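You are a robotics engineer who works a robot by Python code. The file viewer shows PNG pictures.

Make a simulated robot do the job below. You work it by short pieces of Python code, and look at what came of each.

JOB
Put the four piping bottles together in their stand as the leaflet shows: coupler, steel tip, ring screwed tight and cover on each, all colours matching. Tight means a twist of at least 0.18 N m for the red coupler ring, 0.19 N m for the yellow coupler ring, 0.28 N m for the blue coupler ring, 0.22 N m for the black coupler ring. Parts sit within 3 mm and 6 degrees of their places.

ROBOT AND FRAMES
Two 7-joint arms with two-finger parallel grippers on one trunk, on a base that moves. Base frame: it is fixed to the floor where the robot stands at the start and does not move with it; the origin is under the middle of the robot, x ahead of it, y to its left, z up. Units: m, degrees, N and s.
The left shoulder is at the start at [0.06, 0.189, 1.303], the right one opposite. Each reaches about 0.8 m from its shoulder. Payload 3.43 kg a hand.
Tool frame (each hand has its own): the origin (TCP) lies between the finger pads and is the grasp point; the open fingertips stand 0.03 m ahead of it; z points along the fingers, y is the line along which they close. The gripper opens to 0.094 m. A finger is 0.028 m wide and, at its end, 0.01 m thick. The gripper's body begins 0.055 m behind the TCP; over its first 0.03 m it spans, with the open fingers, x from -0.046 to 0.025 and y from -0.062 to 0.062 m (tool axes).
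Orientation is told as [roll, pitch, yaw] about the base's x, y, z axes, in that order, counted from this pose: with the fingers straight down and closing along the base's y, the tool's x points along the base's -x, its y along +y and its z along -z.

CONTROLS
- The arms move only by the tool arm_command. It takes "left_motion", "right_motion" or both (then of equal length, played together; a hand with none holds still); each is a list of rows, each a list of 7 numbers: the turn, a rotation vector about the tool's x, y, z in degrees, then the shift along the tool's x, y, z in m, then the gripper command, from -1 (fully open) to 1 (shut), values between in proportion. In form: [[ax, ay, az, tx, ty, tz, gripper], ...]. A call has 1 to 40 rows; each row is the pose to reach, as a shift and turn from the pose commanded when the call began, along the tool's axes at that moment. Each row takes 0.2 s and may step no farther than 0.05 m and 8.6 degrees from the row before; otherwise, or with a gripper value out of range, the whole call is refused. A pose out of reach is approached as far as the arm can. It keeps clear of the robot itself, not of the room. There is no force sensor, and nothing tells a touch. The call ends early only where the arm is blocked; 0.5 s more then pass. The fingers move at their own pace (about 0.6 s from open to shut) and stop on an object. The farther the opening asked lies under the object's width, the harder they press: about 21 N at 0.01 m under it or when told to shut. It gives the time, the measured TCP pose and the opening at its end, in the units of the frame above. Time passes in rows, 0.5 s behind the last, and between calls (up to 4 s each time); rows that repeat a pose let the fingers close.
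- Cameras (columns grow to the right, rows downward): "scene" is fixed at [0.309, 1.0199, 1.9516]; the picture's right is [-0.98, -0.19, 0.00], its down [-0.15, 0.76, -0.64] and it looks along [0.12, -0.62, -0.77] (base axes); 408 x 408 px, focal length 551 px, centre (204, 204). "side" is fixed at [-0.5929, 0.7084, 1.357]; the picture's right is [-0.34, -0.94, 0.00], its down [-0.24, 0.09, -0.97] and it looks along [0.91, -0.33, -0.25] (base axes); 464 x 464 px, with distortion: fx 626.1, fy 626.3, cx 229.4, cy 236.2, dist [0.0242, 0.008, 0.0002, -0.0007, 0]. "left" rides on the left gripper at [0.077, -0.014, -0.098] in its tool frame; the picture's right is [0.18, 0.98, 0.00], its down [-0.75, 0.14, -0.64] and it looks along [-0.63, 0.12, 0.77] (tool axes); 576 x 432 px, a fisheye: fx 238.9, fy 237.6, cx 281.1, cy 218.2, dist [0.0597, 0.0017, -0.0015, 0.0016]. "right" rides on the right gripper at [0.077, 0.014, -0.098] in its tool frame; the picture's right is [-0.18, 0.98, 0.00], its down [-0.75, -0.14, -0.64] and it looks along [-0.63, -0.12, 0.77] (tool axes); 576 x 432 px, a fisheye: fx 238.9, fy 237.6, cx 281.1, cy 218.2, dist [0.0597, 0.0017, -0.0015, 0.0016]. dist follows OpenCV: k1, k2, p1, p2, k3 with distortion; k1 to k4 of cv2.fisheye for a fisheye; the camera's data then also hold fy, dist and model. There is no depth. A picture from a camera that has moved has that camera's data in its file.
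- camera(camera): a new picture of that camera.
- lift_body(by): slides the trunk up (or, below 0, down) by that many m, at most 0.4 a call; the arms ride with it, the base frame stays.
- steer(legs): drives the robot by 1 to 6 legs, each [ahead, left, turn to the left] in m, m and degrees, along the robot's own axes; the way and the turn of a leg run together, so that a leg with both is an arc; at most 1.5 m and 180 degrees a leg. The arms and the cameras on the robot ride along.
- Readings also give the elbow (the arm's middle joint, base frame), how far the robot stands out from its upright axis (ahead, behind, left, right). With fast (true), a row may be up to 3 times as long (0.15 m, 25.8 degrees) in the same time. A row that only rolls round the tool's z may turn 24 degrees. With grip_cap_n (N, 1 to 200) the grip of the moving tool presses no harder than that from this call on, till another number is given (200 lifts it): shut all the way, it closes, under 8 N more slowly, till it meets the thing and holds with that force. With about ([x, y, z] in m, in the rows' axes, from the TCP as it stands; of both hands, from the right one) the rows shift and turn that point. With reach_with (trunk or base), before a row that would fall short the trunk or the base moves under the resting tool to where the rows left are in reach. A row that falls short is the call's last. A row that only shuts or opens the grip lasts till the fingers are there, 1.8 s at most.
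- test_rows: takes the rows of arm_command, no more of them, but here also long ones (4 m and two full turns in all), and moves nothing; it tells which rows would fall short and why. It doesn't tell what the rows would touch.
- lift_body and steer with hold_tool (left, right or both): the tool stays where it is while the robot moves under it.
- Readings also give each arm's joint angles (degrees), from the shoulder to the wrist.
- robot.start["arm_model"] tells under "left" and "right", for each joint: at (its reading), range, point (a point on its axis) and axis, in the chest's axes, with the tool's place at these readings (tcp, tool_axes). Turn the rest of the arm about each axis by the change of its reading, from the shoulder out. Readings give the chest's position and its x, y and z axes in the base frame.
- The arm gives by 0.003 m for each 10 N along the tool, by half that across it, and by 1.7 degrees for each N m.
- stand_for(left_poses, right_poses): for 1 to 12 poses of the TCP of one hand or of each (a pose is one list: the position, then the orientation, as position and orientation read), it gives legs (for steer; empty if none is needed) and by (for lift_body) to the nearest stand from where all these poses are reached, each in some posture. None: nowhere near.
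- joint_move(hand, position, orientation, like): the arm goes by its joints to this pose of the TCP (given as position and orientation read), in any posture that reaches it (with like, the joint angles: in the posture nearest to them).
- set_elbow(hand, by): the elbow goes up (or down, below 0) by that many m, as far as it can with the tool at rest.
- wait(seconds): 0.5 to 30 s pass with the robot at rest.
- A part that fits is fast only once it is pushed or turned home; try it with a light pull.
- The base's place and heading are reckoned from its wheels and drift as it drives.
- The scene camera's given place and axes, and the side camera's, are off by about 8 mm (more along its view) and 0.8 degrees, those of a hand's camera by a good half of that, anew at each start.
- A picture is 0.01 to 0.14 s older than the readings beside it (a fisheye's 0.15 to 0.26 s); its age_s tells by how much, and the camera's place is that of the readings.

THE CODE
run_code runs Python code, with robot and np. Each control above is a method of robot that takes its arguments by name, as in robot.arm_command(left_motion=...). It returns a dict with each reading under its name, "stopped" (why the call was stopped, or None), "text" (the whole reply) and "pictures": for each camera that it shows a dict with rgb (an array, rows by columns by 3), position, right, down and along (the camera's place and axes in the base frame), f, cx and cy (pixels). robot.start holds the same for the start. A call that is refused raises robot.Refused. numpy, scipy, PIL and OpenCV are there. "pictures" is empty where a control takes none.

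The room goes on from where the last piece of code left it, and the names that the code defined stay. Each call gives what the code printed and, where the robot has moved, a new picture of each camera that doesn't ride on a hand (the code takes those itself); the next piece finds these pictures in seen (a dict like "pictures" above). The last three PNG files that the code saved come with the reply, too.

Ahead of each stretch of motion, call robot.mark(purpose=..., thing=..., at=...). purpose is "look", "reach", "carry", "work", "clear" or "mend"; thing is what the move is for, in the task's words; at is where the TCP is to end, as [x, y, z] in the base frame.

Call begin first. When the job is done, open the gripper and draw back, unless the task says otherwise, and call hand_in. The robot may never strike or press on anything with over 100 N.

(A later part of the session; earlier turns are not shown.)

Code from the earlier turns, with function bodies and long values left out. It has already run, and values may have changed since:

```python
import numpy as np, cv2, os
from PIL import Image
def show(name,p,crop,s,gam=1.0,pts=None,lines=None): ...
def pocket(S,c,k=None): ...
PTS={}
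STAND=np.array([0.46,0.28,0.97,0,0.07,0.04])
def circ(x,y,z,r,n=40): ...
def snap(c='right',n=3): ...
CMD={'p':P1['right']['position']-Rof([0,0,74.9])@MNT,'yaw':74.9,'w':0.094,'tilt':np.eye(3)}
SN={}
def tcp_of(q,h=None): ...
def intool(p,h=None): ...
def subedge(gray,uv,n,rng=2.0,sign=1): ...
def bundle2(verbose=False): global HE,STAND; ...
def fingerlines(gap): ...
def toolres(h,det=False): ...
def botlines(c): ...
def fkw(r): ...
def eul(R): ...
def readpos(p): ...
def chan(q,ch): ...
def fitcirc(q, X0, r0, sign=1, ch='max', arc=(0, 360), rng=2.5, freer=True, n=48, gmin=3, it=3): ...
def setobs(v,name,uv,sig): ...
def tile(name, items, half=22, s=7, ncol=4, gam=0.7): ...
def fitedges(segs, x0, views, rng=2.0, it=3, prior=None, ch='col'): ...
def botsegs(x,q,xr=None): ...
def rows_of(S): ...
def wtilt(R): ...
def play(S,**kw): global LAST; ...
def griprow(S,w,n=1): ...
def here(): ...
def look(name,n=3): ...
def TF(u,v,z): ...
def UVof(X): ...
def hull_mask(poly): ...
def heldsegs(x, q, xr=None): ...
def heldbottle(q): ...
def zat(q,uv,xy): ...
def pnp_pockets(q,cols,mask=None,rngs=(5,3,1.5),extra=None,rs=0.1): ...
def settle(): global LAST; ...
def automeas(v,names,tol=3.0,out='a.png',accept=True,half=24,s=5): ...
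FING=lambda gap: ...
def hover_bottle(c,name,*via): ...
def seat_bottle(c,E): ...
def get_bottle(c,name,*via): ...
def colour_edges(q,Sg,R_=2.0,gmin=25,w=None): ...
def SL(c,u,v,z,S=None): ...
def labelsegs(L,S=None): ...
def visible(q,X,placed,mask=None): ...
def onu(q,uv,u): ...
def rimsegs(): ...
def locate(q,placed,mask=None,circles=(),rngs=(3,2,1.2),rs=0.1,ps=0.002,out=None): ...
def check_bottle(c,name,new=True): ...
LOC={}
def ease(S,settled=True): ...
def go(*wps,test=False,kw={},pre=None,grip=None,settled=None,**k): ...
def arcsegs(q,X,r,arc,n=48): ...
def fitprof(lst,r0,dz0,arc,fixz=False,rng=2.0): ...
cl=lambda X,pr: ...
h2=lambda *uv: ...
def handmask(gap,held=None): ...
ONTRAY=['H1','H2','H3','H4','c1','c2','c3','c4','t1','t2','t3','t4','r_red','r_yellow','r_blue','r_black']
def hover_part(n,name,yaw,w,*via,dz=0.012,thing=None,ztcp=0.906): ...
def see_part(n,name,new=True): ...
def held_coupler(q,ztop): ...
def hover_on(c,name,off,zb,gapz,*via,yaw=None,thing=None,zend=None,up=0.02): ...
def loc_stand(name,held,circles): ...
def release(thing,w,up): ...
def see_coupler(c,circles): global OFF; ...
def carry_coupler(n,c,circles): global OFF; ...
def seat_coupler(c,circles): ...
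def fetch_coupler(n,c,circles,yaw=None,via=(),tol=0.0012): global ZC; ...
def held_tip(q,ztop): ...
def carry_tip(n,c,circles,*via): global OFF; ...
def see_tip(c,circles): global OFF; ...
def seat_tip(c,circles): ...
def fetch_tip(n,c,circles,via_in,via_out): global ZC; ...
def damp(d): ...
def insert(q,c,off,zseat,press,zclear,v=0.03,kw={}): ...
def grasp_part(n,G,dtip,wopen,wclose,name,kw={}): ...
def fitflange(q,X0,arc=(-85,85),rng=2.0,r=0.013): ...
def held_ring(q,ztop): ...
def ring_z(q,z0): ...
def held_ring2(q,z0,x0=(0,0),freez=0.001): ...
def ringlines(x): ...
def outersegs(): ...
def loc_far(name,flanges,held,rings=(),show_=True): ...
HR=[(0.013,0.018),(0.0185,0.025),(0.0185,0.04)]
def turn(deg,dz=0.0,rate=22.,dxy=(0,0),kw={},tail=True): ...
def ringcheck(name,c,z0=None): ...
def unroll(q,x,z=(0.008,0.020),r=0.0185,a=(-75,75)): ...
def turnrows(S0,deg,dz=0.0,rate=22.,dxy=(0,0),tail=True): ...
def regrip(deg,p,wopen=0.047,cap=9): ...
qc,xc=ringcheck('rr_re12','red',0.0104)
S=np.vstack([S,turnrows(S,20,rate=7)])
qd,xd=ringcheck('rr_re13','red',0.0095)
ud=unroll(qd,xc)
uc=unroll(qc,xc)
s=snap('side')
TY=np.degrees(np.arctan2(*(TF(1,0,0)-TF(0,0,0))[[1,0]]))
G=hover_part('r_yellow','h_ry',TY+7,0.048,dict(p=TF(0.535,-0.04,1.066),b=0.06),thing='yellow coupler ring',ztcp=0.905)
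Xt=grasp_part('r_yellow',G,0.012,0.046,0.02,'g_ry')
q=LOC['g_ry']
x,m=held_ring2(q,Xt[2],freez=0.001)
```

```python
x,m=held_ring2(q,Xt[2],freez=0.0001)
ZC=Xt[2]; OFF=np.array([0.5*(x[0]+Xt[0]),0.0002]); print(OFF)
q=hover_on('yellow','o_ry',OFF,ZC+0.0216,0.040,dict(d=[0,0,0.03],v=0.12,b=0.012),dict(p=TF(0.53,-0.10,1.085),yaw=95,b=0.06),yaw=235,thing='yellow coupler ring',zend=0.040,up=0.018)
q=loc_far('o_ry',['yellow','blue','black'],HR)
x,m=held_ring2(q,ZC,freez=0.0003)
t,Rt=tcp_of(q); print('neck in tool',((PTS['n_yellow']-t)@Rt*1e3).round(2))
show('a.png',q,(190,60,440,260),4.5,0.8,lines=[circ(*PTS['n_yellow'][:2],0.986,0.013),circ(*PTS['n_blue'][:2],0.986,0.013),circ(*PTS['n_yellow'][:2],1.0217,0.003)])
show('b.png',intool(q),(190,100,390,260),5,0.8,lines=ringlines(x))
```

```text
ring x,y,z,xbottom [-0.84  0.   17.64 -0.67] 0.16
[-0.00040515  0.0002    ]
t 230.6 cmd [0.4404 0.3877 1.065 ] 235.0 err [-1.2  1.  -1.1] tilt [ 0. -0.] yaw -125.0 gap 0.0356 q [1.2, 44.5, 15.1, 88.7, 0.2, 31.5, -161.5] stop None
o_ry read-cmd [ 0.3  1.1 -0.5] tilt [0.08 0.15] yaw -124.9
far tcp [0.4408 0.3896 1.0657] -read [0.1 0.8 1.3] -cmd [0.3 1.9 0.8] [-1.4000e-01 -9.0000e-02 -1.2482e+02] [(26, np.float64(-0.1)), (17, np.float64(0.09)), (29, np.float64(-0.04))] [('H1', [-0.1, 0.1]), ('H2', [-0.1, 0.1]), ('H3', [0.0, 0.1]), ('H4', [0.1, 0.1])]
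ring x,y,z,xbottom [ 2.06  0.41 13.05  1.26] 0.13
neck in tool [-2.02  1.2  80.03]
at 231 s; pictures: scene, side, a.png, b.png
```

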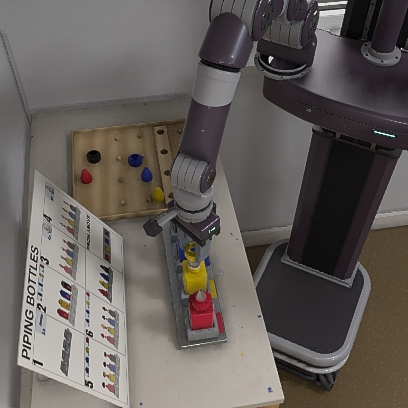

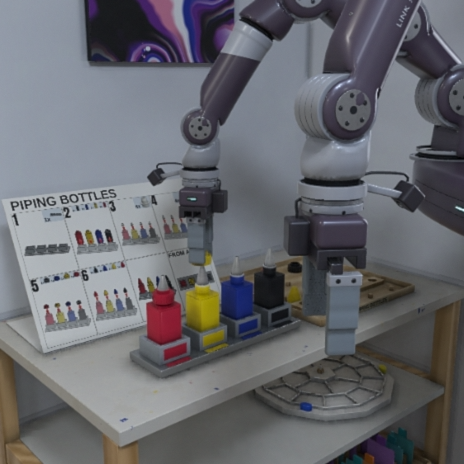

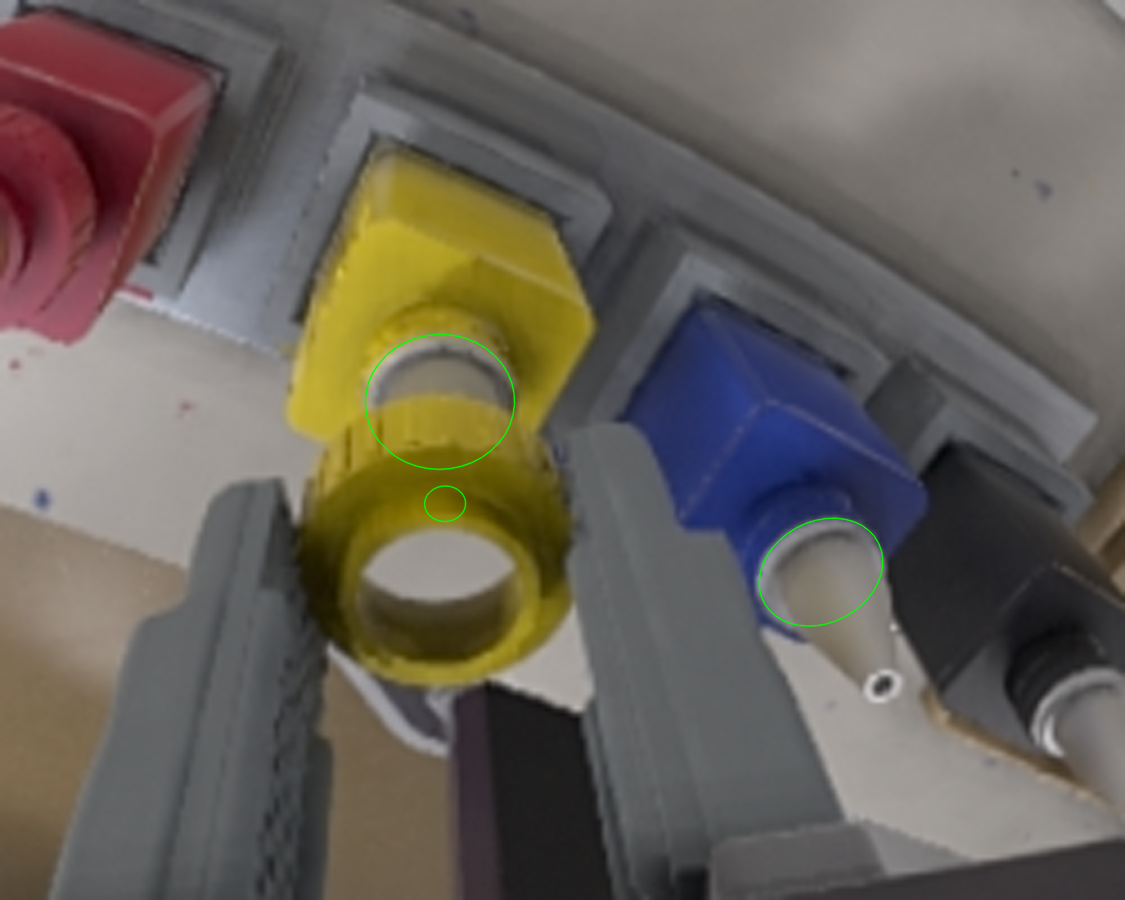

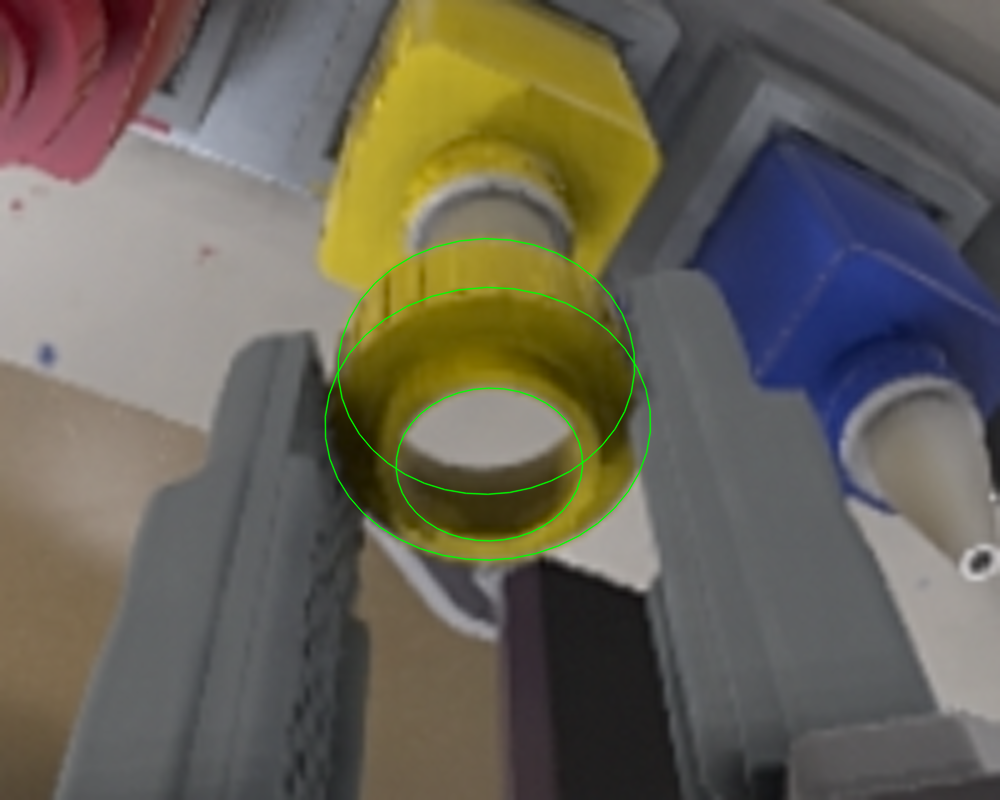

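```python
def ringl2(x): return [circ(x[0],x[1],x[2],0.01015),circ(x[0],x[1],x[2],0.0124),circ(x[0],x[1],x[2]+0.0068,0.0185),circ(x[0],x[1],x[2]+0.0216,0.0184)]
show('a.png',intool(SN['pr_red']),(235,130,340,230),9,0.7,lines=ringl2([-0.0005,0.0001,0.0177]))
show('b.png',intool(SN['o_ry']),(235,130,340,230),9,0.7,lines=ringl2([-0.0005,0.0001,0.0177]))
for n in ['g_rred','pr_red']: held_ring2(SN[n],0.0177,freez=0.002)
```

```text
ring x,y,z,xbottom [ 1.02  0.05 16.44  0.86] 0.25
ring x,y,z,xbottom [ 0.98 -0.03 16.77  0.52] 0.3
at 231 s; pictures: a.png, b.png
```

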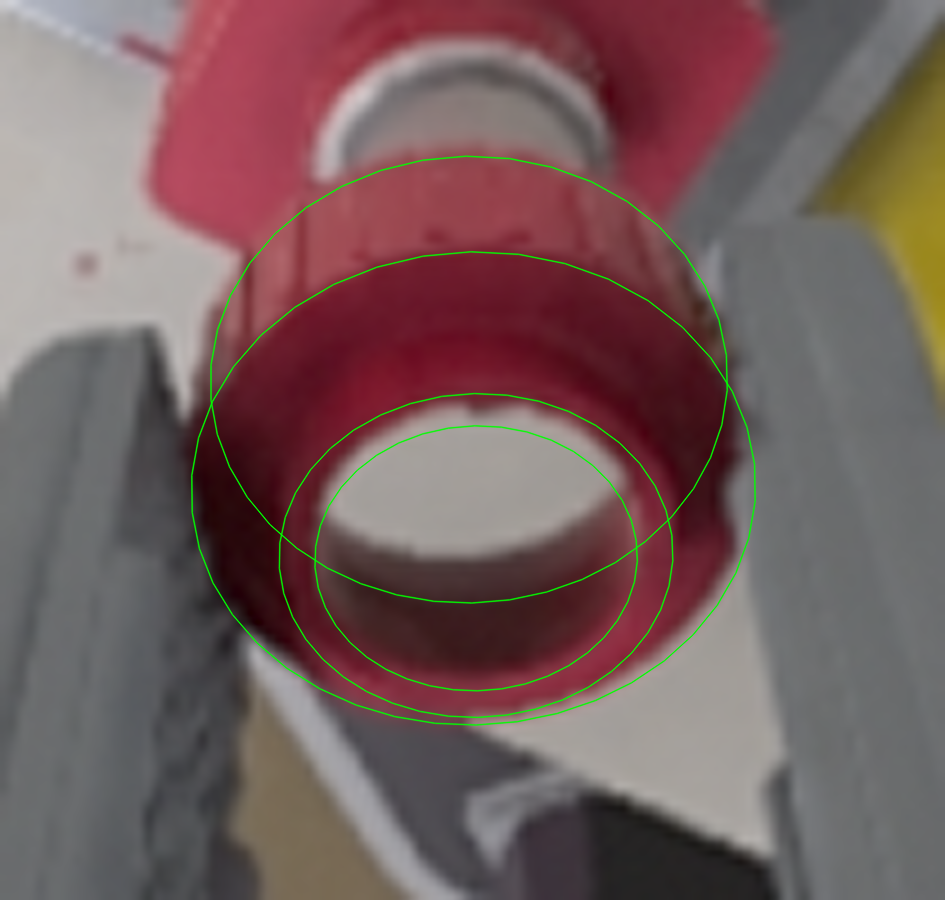

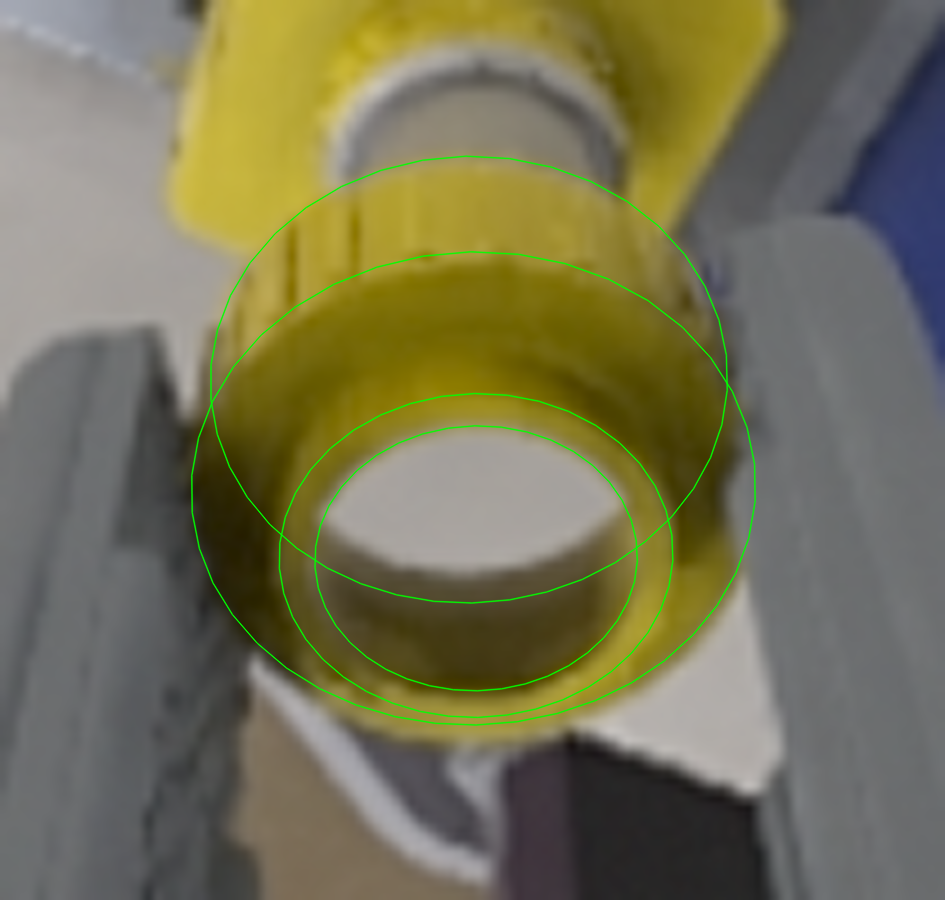

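```python
ZC=0.0173; OFF=np.array([-0.0006,0.0001])
insert(q,'yellow',OFF,ZC+0.0216,0.0022,0.012,v=0.035)
q=look('i_ry'); q=loc_far('i_ry',['blue','black'],HR+[(0.004,-0.008)]); t,Rt=tcp_of(q)
print('ring bottom',t[2]-ZC-0.0216,'neck in tool',((PTS['n_yellow']-t)@Rt*1e3).round(2))
show('a.png',intool(q),(200,110,380,260),5.5,0.7,lines=ringl2([*OFF,ZC]))
s=snap('side'); show('b.png',s,(135,230,305,330),6,0.8)
```

```text
shift [ 0.09 -1.8   0.  ] drop 43.3
t 232.8 cmd [0.4408 0.3878 1.0224] 235.0 err [-1.9 -1.  -0.6] tilt [ 0.02 -0.14] yaw -125.0 gap 0.0356 q [1.1, 49.7, 16.8, 86.0, -0.1, 27.3, -161.2] stop None
i_ry read-cmd [-1.7 -0.7 -0.4] tilt [ 0.04 -0.09] yaw -124.98
far tcp [0.4406 0.3877 1.0229] -read [1.4 0.6 0.9] -cmd [-0.3 -0.1  0.5] [ 1.0000e-02  9.0000e-02 -1.2496e+02] [(17, np.float64(-0.06)), (18, np.float64(-0.06))] [('H1', [0.1, 0.0]), ('H2', [-0.1, 0.0]), ('H3', [-0.1, -0.1]), ('H4', [-0.3, 0.0])]
ring bottom 0.9839885900866351 neck in tool [-0.56  0.09 37.19]
at 233 s; pictures: scene, side, a.png, b.png
```

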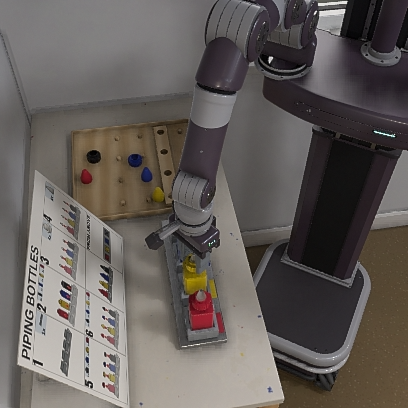

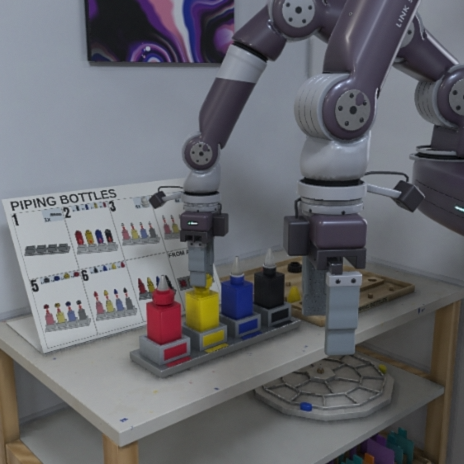

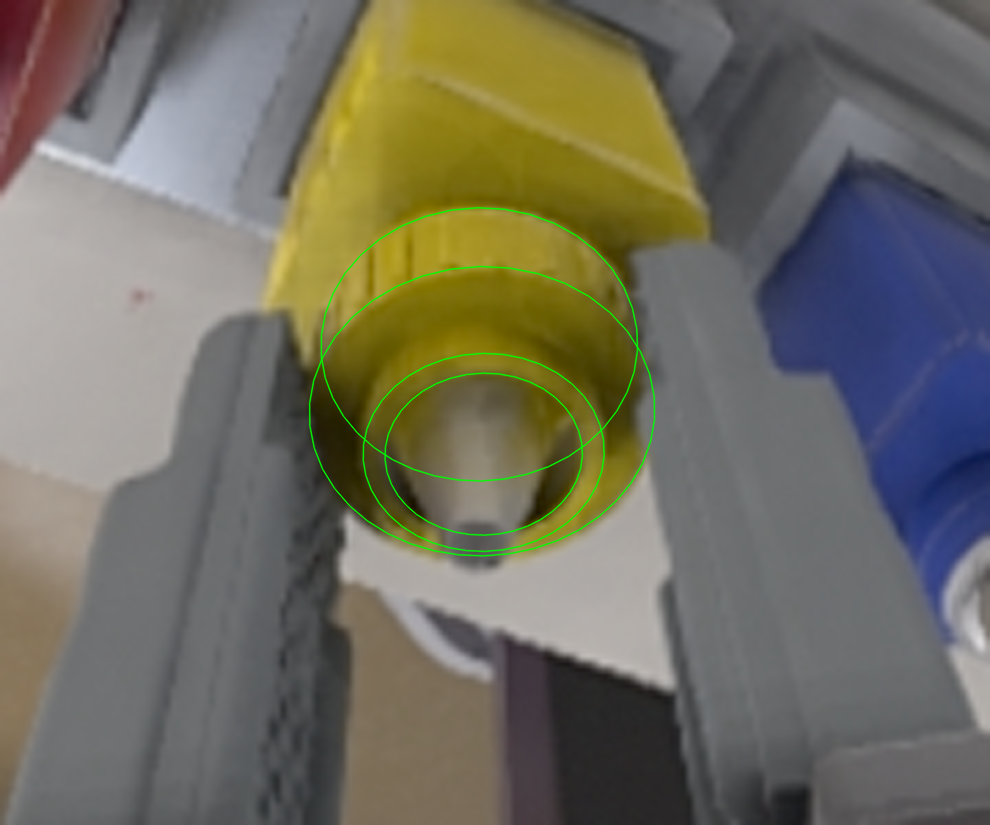

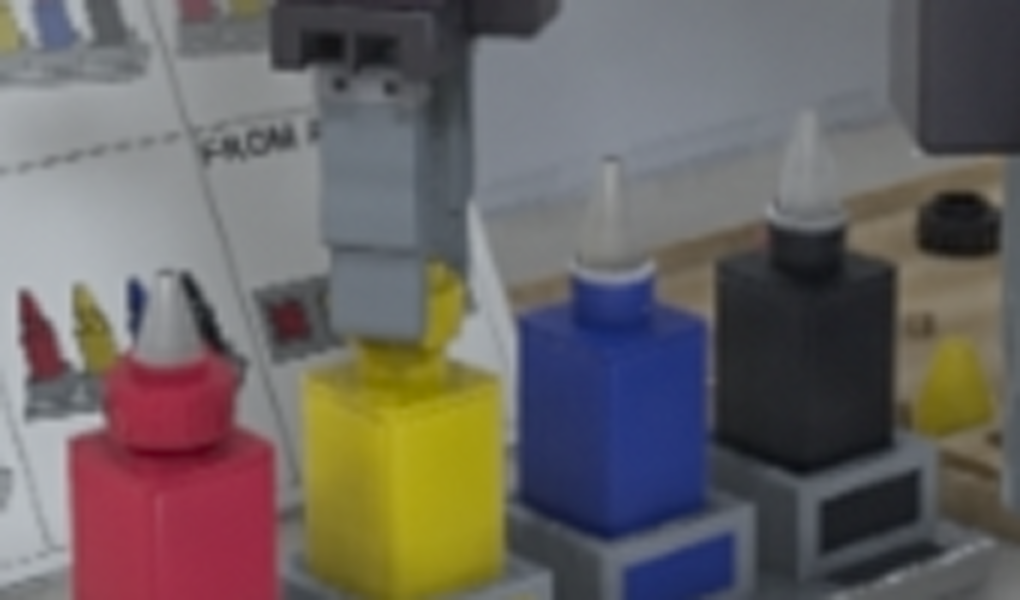

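```python
go(dict(d=[0,0,-0.003],v=0.02))
q=look('i_ry2'); q=loc_far('i_ry2',['blue','black'],HR+[(0.004,-0.008)]); t,Rt=tcp_of(q)
print('ring bottom',t[2]-ZC-0.0216,'neck in tool',((PTS['n_yellow']-t)@Rt*1e3).round(2))
show('a.png',intool(q),(200,110,380,260),5.5,0.7,lines=ringl2([*OFF,ZC]))
show('c.png',intool(SN['ir_red2']),(200,110,380,260),5.5,0.7,lines=ringl2([*OFF,ZC]))
s=snap('side'); show('b.png',s,(135,230,305,330),6,0.8)
```

```text
t 233.5 cmd [0.4408 0.3878 1.0194] 235.0 err [-2.  -0.9  2.2] tilt [ 0.11 -0.2 ] yaw -125.0 gap 0.0356 q [1.1, 50.0, 16.8, 85.7, -0.2, 27.4, -161.1] stop None
i_ry2 read-cmd [-1.8 -0.5  2.4] tilt [ 0.03 -0.17] yaw -125.0
far tcp [0.441  0.3878 1.022 ] -read [2.  0.6 0.2] -cmd [0.1 0.  2.6] [ 1.3000e-01  1.2000e-01 -1.2497e+02] [(16, np.float64(0.05)), (17, np.float64(-0.06))] [('H1', [0.1, 0.0]), ('H2', [0.0, -0.1]), ('H3', [-0.1, -0.0]), ('H4', [-0.1, -0.0])]
ring bottom 0.9831148672343158 neck in tool [-0.9  -0.27 36.31]
at 234 s; pictures: scene, side, a.png, c.png, b.png
```

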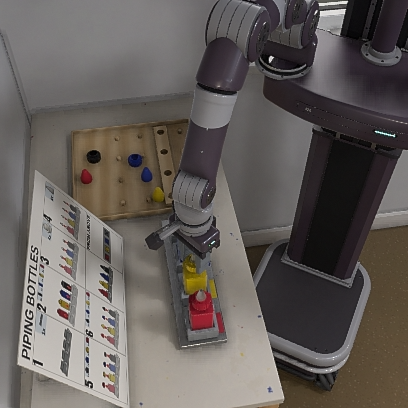

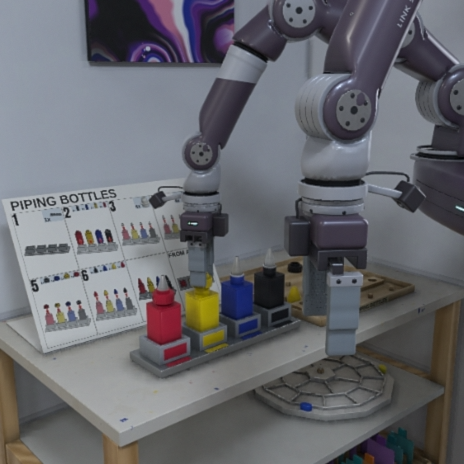

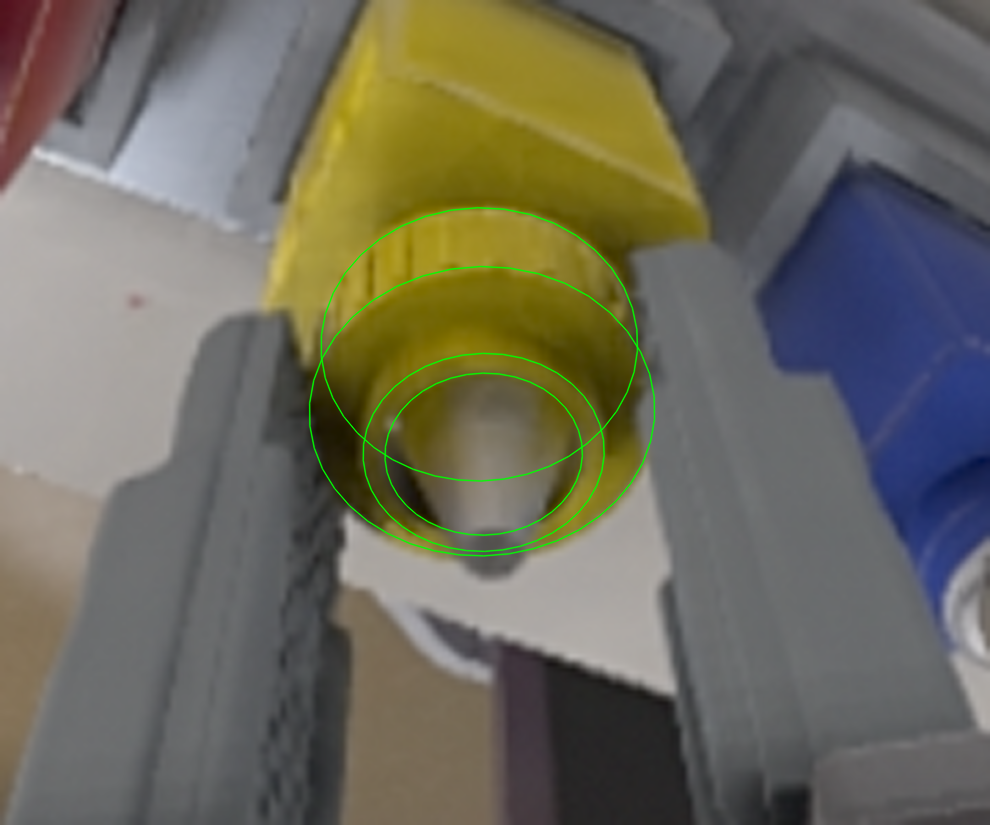

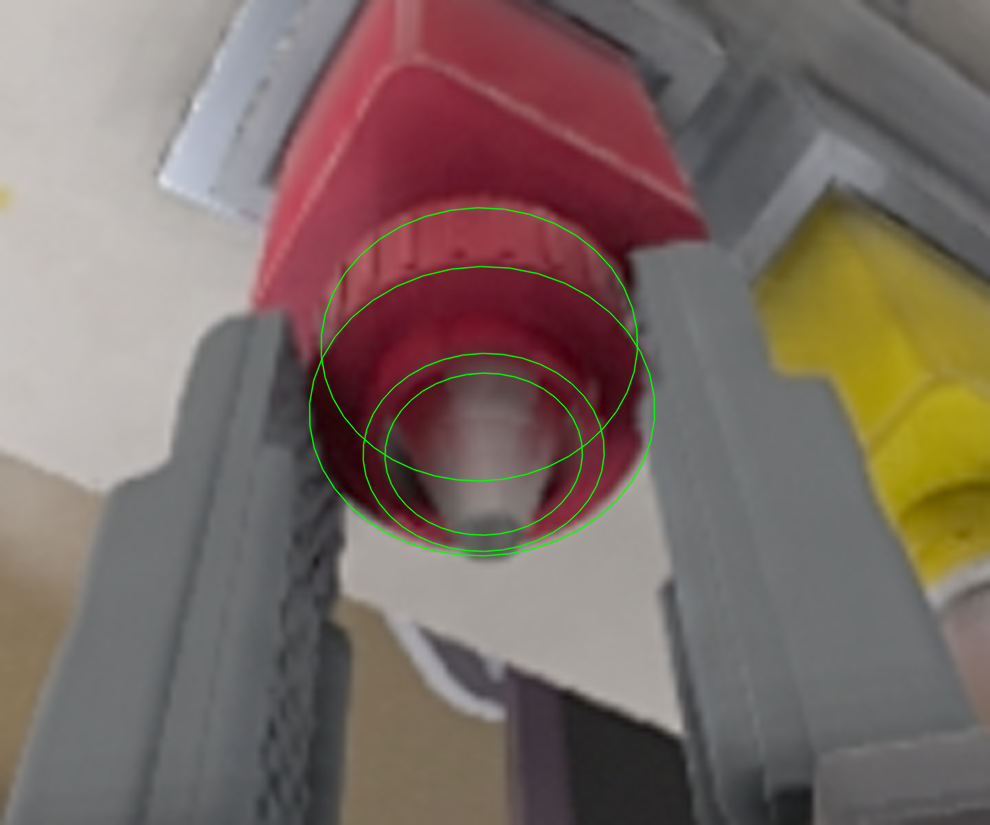

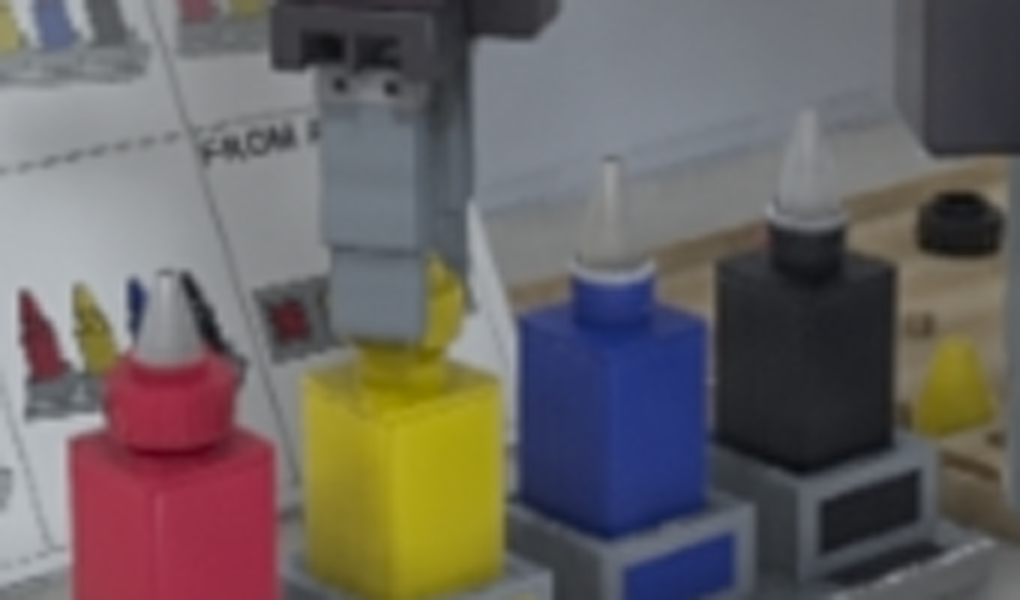

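```python
pc=pocket(STAND,'yellow'); print(pc)
robot.mark(purpose='work',thing='yellow coupler ring',at=[float(pc[0]),float(pc[1]),1.009])
ua=unroll(SN['i_ry2'],[0.0012,0.0002,0.0144])
turn(324,dz=-0.0017,dxy=pc[:2]-CMD['p'][:2])
qb=look('t1_y'); xb,m=held_ring2(qb,0.0144,freez=0.002); ub=unroll(qb,[0.0012,0.0002,0.0144])
Image.fromarray(np.vstack([ua,ub])).save('a.png')
show('b.png',intool(qb),(200,110,380,260),5.5,0.7,lines=ringl2([*OFF,ZC]))
s=snap('side'); show('c.png',s,(135,230,305,330),6,0.8)
```

```text
[0.44046292 0.38798642 0.90581734]
t 237.1 cmd [0.4405 0.388  1.0177] -89.0 err [-0.4 -0.3  1.3] tilt [-0.2 -0.2] yaw -88.7 gap 0.0356 q [1.1, 48.9, 20.2, 82.9, -0.1, 28.1, 162.6] stop None
t1_y read-cmd [-0.   0.1  1.7] tilt [-0.11 -0.09] yaw -88.71
ring x,y,z,xbottom [ 1.57  0.26 13.63  1.07] 0.16
at 237 s; pictures: scene, side, a.png, b.png, c.png
```

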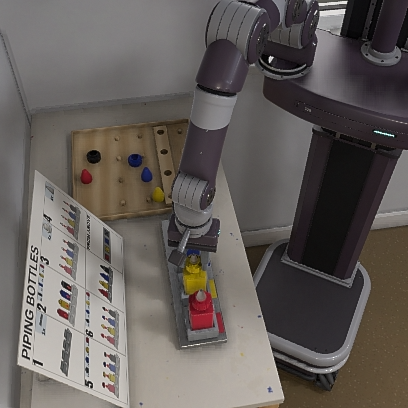

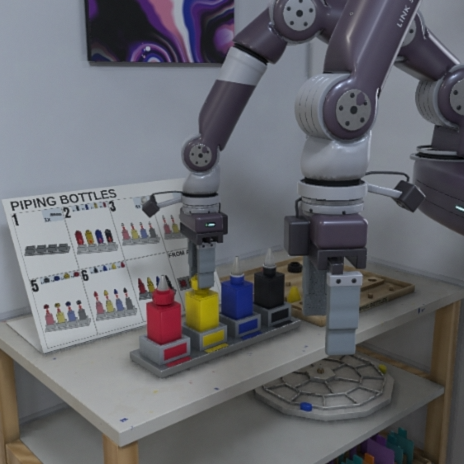

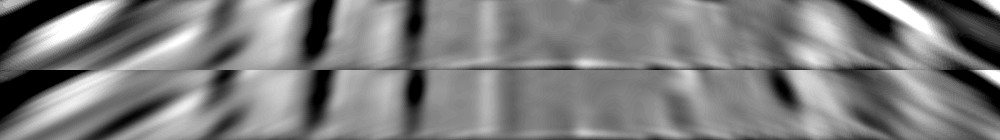

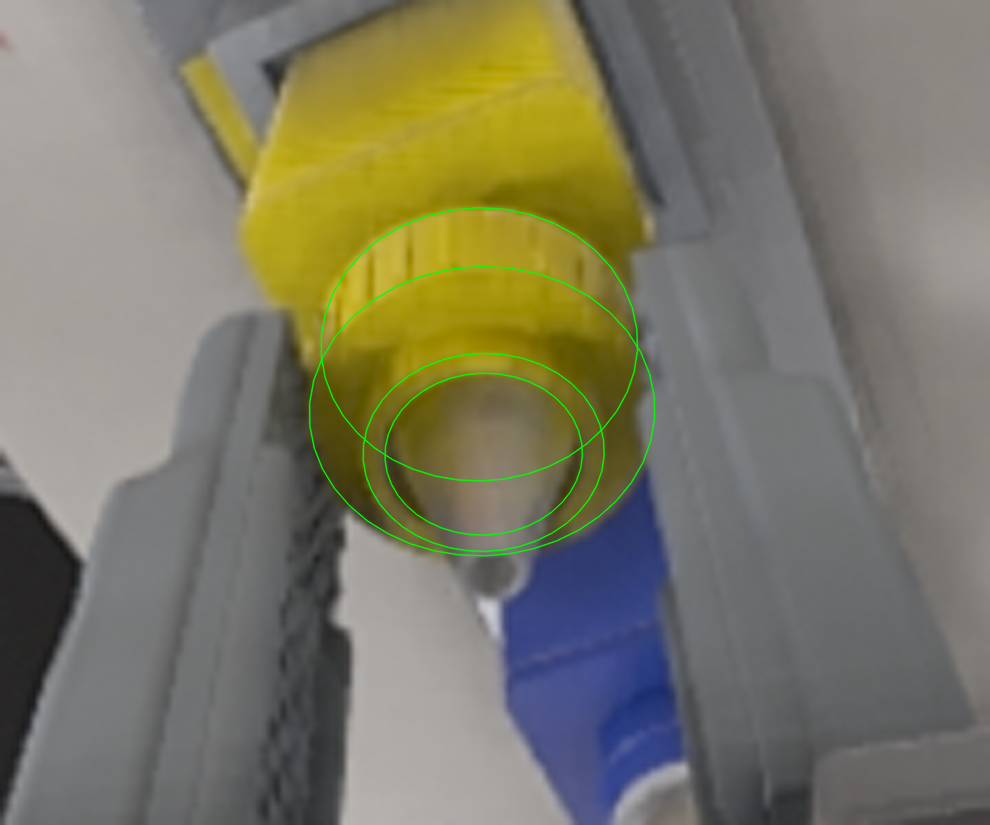

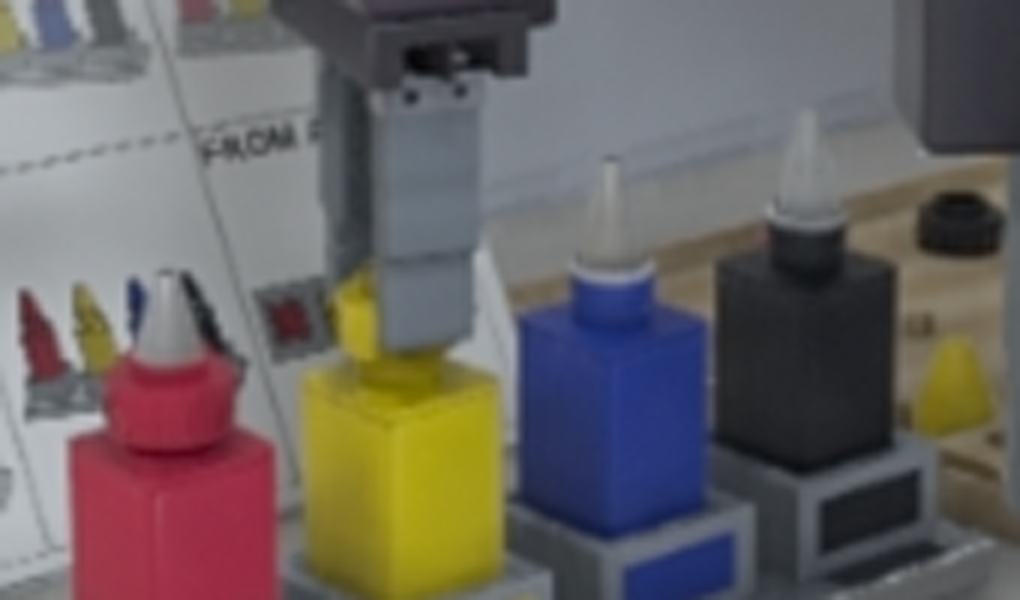

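```python
def sweep(c,name,back,fwd,z,dxy=(0,0),cap=9,pitch=0.003):
    pc=pocket(STAND,c); regrip(back,(pc[0]+dxy[0],pc[1]+dxy[1],z),cap=cap)
    qa=look(name+'a'); xa,m=held_ring2(qa,0.0100,freez=0.002); ua=unroll(qa,xa)
    turn(fwd,dz=-pitch*fwd/360)
    qb=look(name+'b'); xb,m=held_ring2(qb,0.0100,freez=0.002); ub=unroll(qb,xa)
    Image.fromarray(np.vstack([ua,ub])).save('a.png')
    L=ringl2(xa); show('b1.png',intool(qa),(215,120,365,255),5,0.7,lines=L); show('b2.png',intool(qb),(215,120,365,255),5,0.7,lines=L)
    Image.fromarray(np.hstack([np.array(Image.open('b1.png')),np.array(Image.open('b2.png'))])).save('b.png')
    Image.fromarray(np.vstack([ua,ub])).save('a.png')
    s=snap('side'); show('c.png',s,(120,250,330,390),5,0.8); return xa,xb
xa,xb=sweep('yellow','s2_y',324,324,1.0150)
```

```text
t 242.2 cmd [0.4405 0.388  1.015 ] 235.0 err [-0.1 -1.8 -0.1] tilt [0.14 0.02] yaw -124.9 gap 0.0366 q [1.2, 48.0, 23.0, 81.2, 0.1, 27.6, -161.5] stop None
s2_ya read-cmd [ 0.6 -1.  -0.3] tilt [0.02 0.01] yaw -124.89
ring x,y,z,xbottom [-0.21  0.17  9.75 -0.29] 0.1
t 245.9 cmd [0.4405 0.388  1.0123] -89.0 err [ 0.3 -0.3 -0.9] tilt [-0.2 -0.2] yaw -89.5 gap 0.0366 q [1.0, 48.2, 24.1, 79.7, -0.6, 28.0, 163.8] stop None
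s2_yb read-cmd [ 1.  -0.3 -0.4] tilt [-0.2 -0.3] yaw -89.34
ring x,y,z,xbottom [-0.14  0.22  9.41 -0.22] 0.16
at 246 s; pictures: scene, side, b.png, a.png, c.png
```

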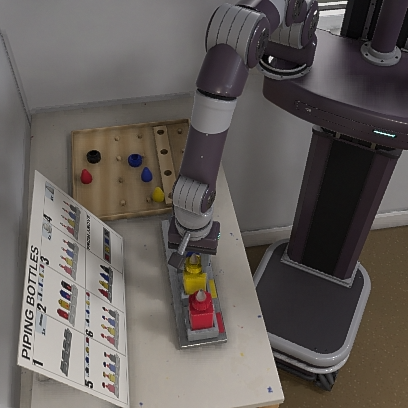

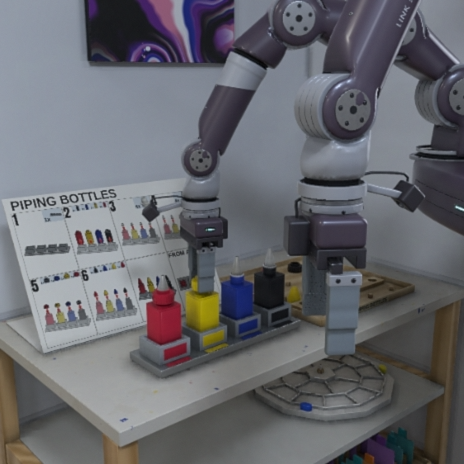

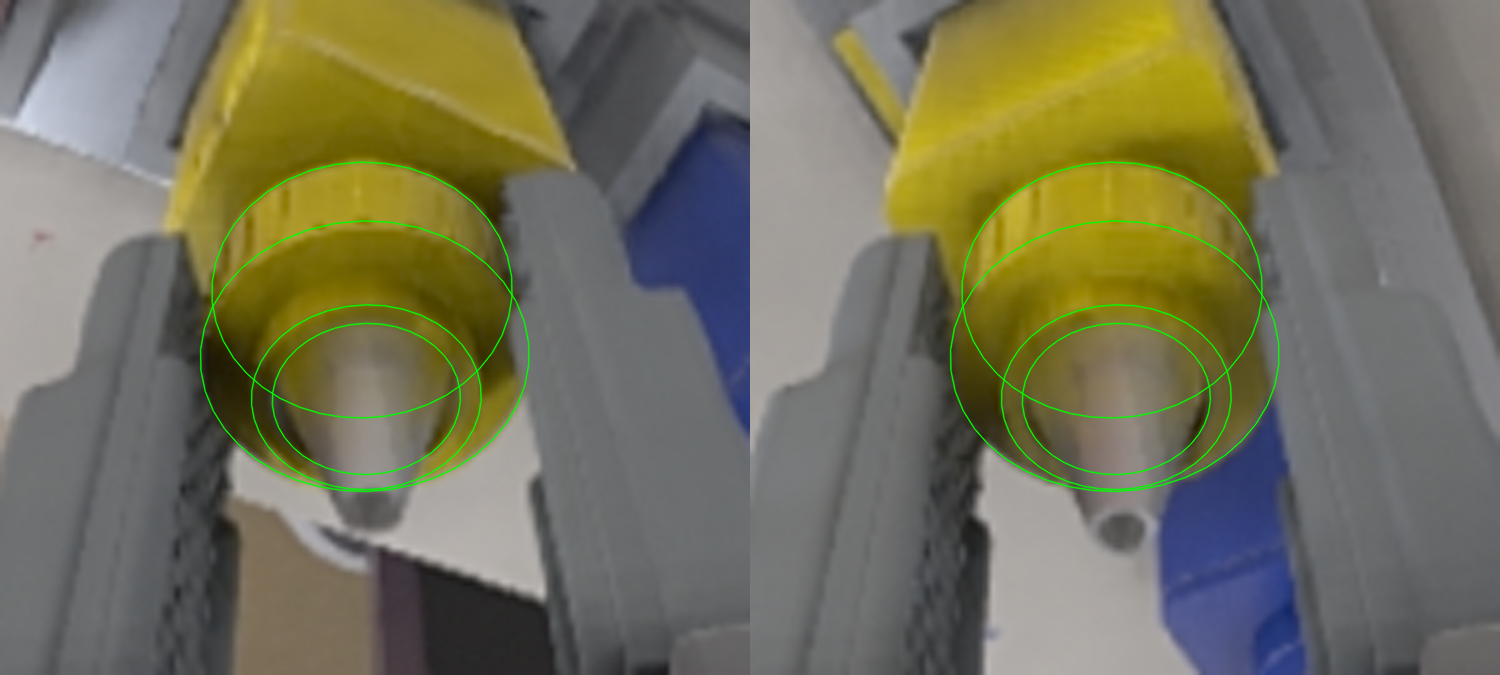

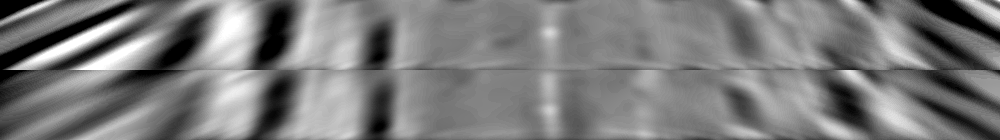

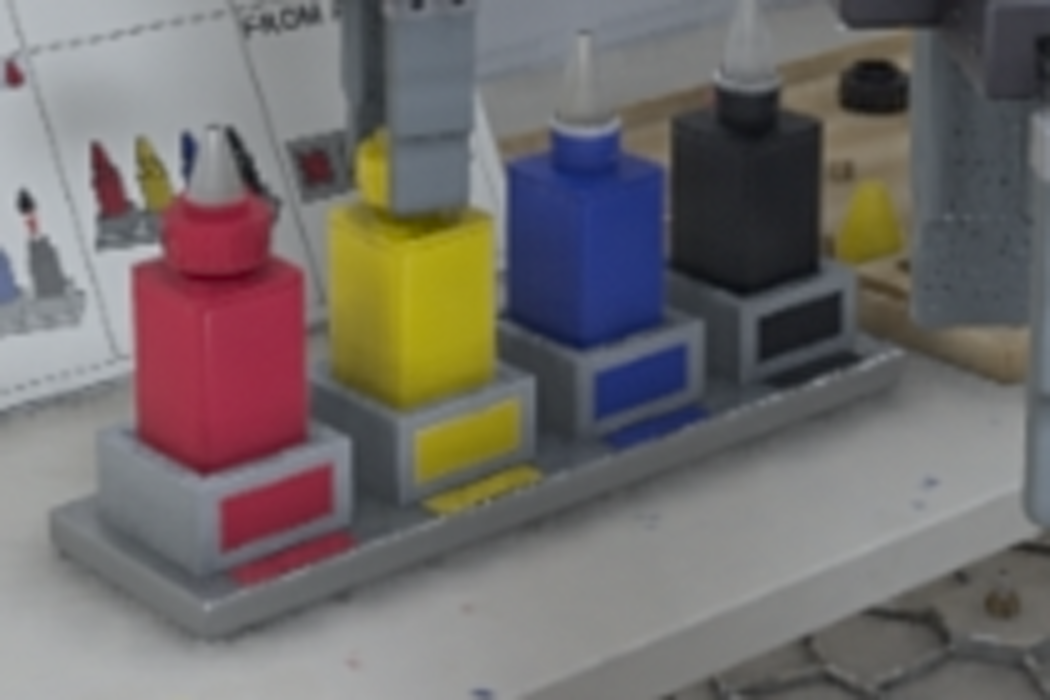

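```python
xa,xb=sweep('yellow','s3_y',326,326,1.0122)
```

```text
t 251.4 cmd [0.4405 0.388  1.0122] 237.0 err [-1.  -1.7 -1.8] tilt [-0.36 -0.  ] yaw -123.1 gap 0.0366 q [1.2, 47.7, 25.0, 79.5, -0.1, 27.9, -163.1] stop None
s3_ya read-cmd [-0.1 -1.5 -1.6] tilt [-0.31  0.01] yaw -123.18
ring x,y,z,xbottom [0.91 0.21 8.99 0.72] 0.13
t 255.1 cmd [0.4405 0.388  1.0095] -89.0 err [-0.9 -1.3 -1.5] tilt [-0.2  0.1] yaw -89.1 gap 0.0366 q [1.2, 48.0, 25.5, 79.0, 0.1, 27.7, 162.7] stop None
s3_yb read-cmd [-0.3 -1.1 -1.1] tilt [-0.18  0.15] yaw -89.16
ring x,y,z,xbottom [1.   0.24 8.77 0.81] 0.13
at 255 s; pictures: scene, side, b.png, a.png, c.png
```

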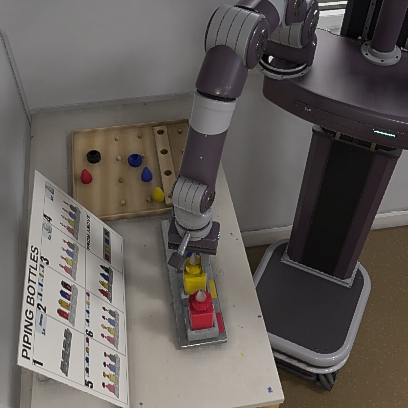

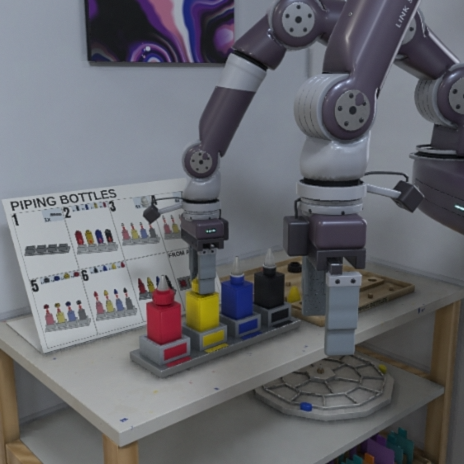

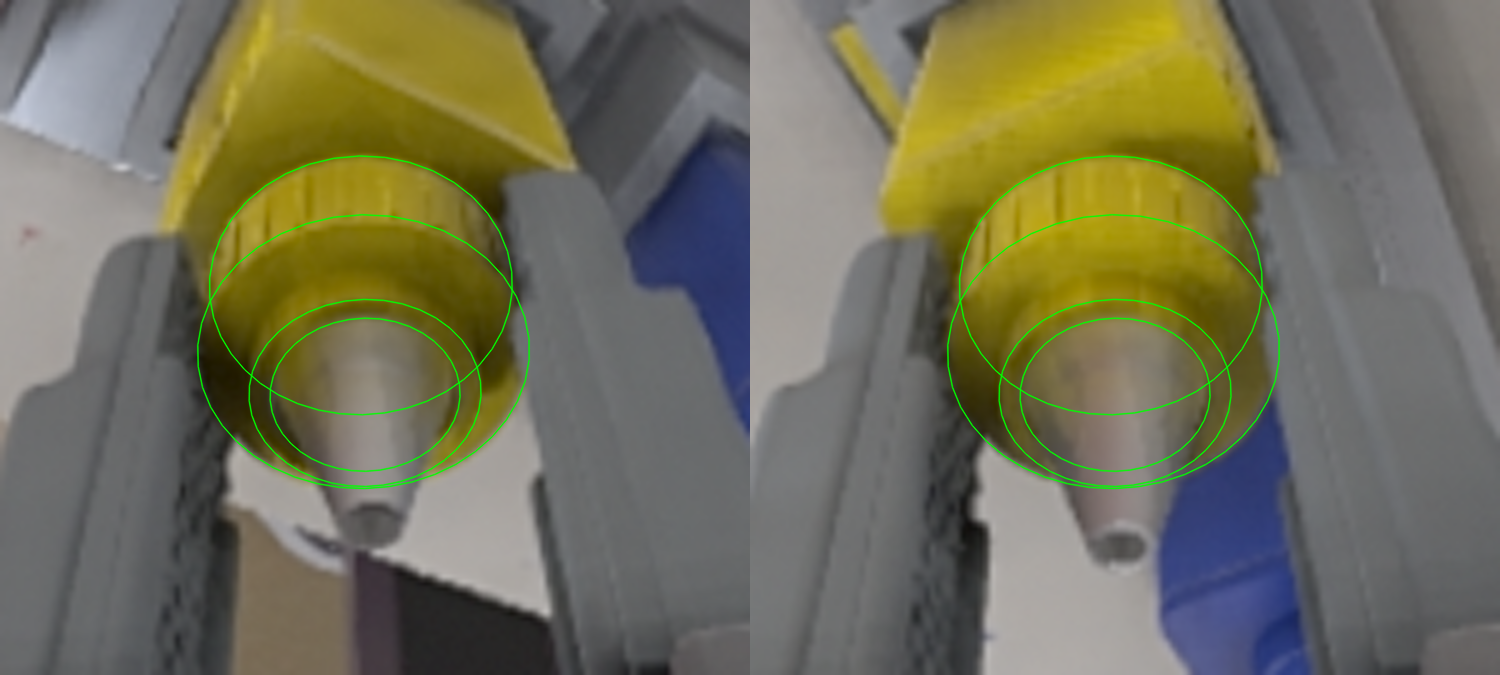

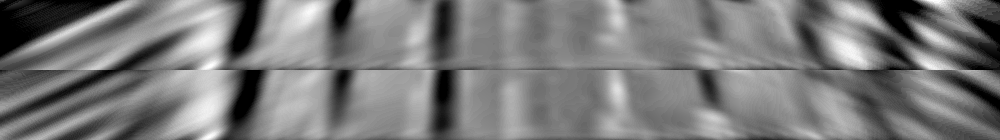

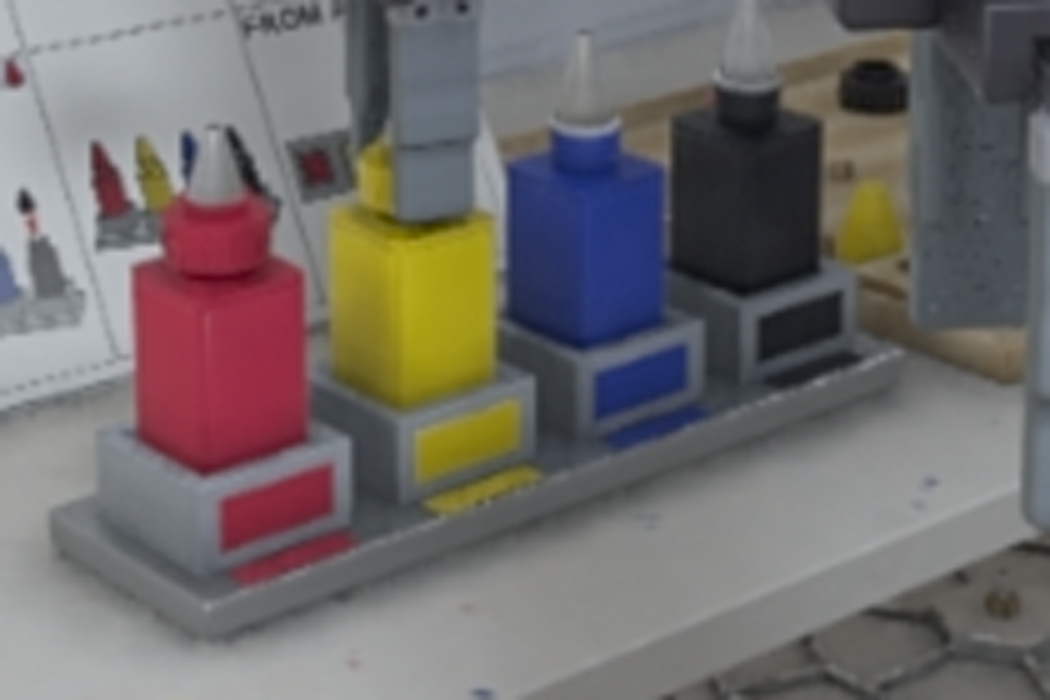

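```python
xa,xb=sweep('yellow','s4_y',254,145,1.0095,pitch=0.0025)
q=loc_stand('s4_yb',HR+[(0.004,-0.008)],[]); t,Rt=tcp_of(q); print('ring bottom',t[2]-xb[2]-0.0216,'lag',eul(Rt)[2]-CMD['yaw'])
```

```text
t 259.6 cmd [0.4405 0.388  1.0095] 165.0 err [-0.5 -1.2 -1. ] tilt [-0.03 -0.1 ] yaw 165.0 gap 0.0359 q [1.2, 48.0, 25.7, 78.8, -0.2, 27.3, -91.1] stop None
s4_ya read-cmd [ 0.  -0.7 -0.4] tilt [ 0.02 -0.14] yaw 164.99
ring x,y,z,xbottom [1.17 0.23 8.73 0.64] 0.11
t 261.6 cmd [0.4405 0.388  1.0085] 20.0 err [-0.7 -1.6 -1.4] tilt [-0.17  0.47] yaw 20.4 gap 0.0367 q [1.4, 48.1, 26.2, 78.0, 0.7, 27.8, 52.5] stop None
s4_yb read-cmd [-0.4 -0.8 -1.7] tilt [-0.25  0.34] yaw 20.36
ring x,y,z,xbottom [-0.4   0.23  8.8  -0.73] 0.13
locate tcp [0.4406 0.3863 1.0052] -read [ 0.5 -0.9 -1.5] -cmd [ 0.1 -1.7 -3.3] [-0.14  0.41 21.07] n 45 [] med 1.09
ring bottom 0.9748273577551179 lag 1.0700000000000003
at 262 s; pictures: scene, side, b.png, a.png, c.png
```

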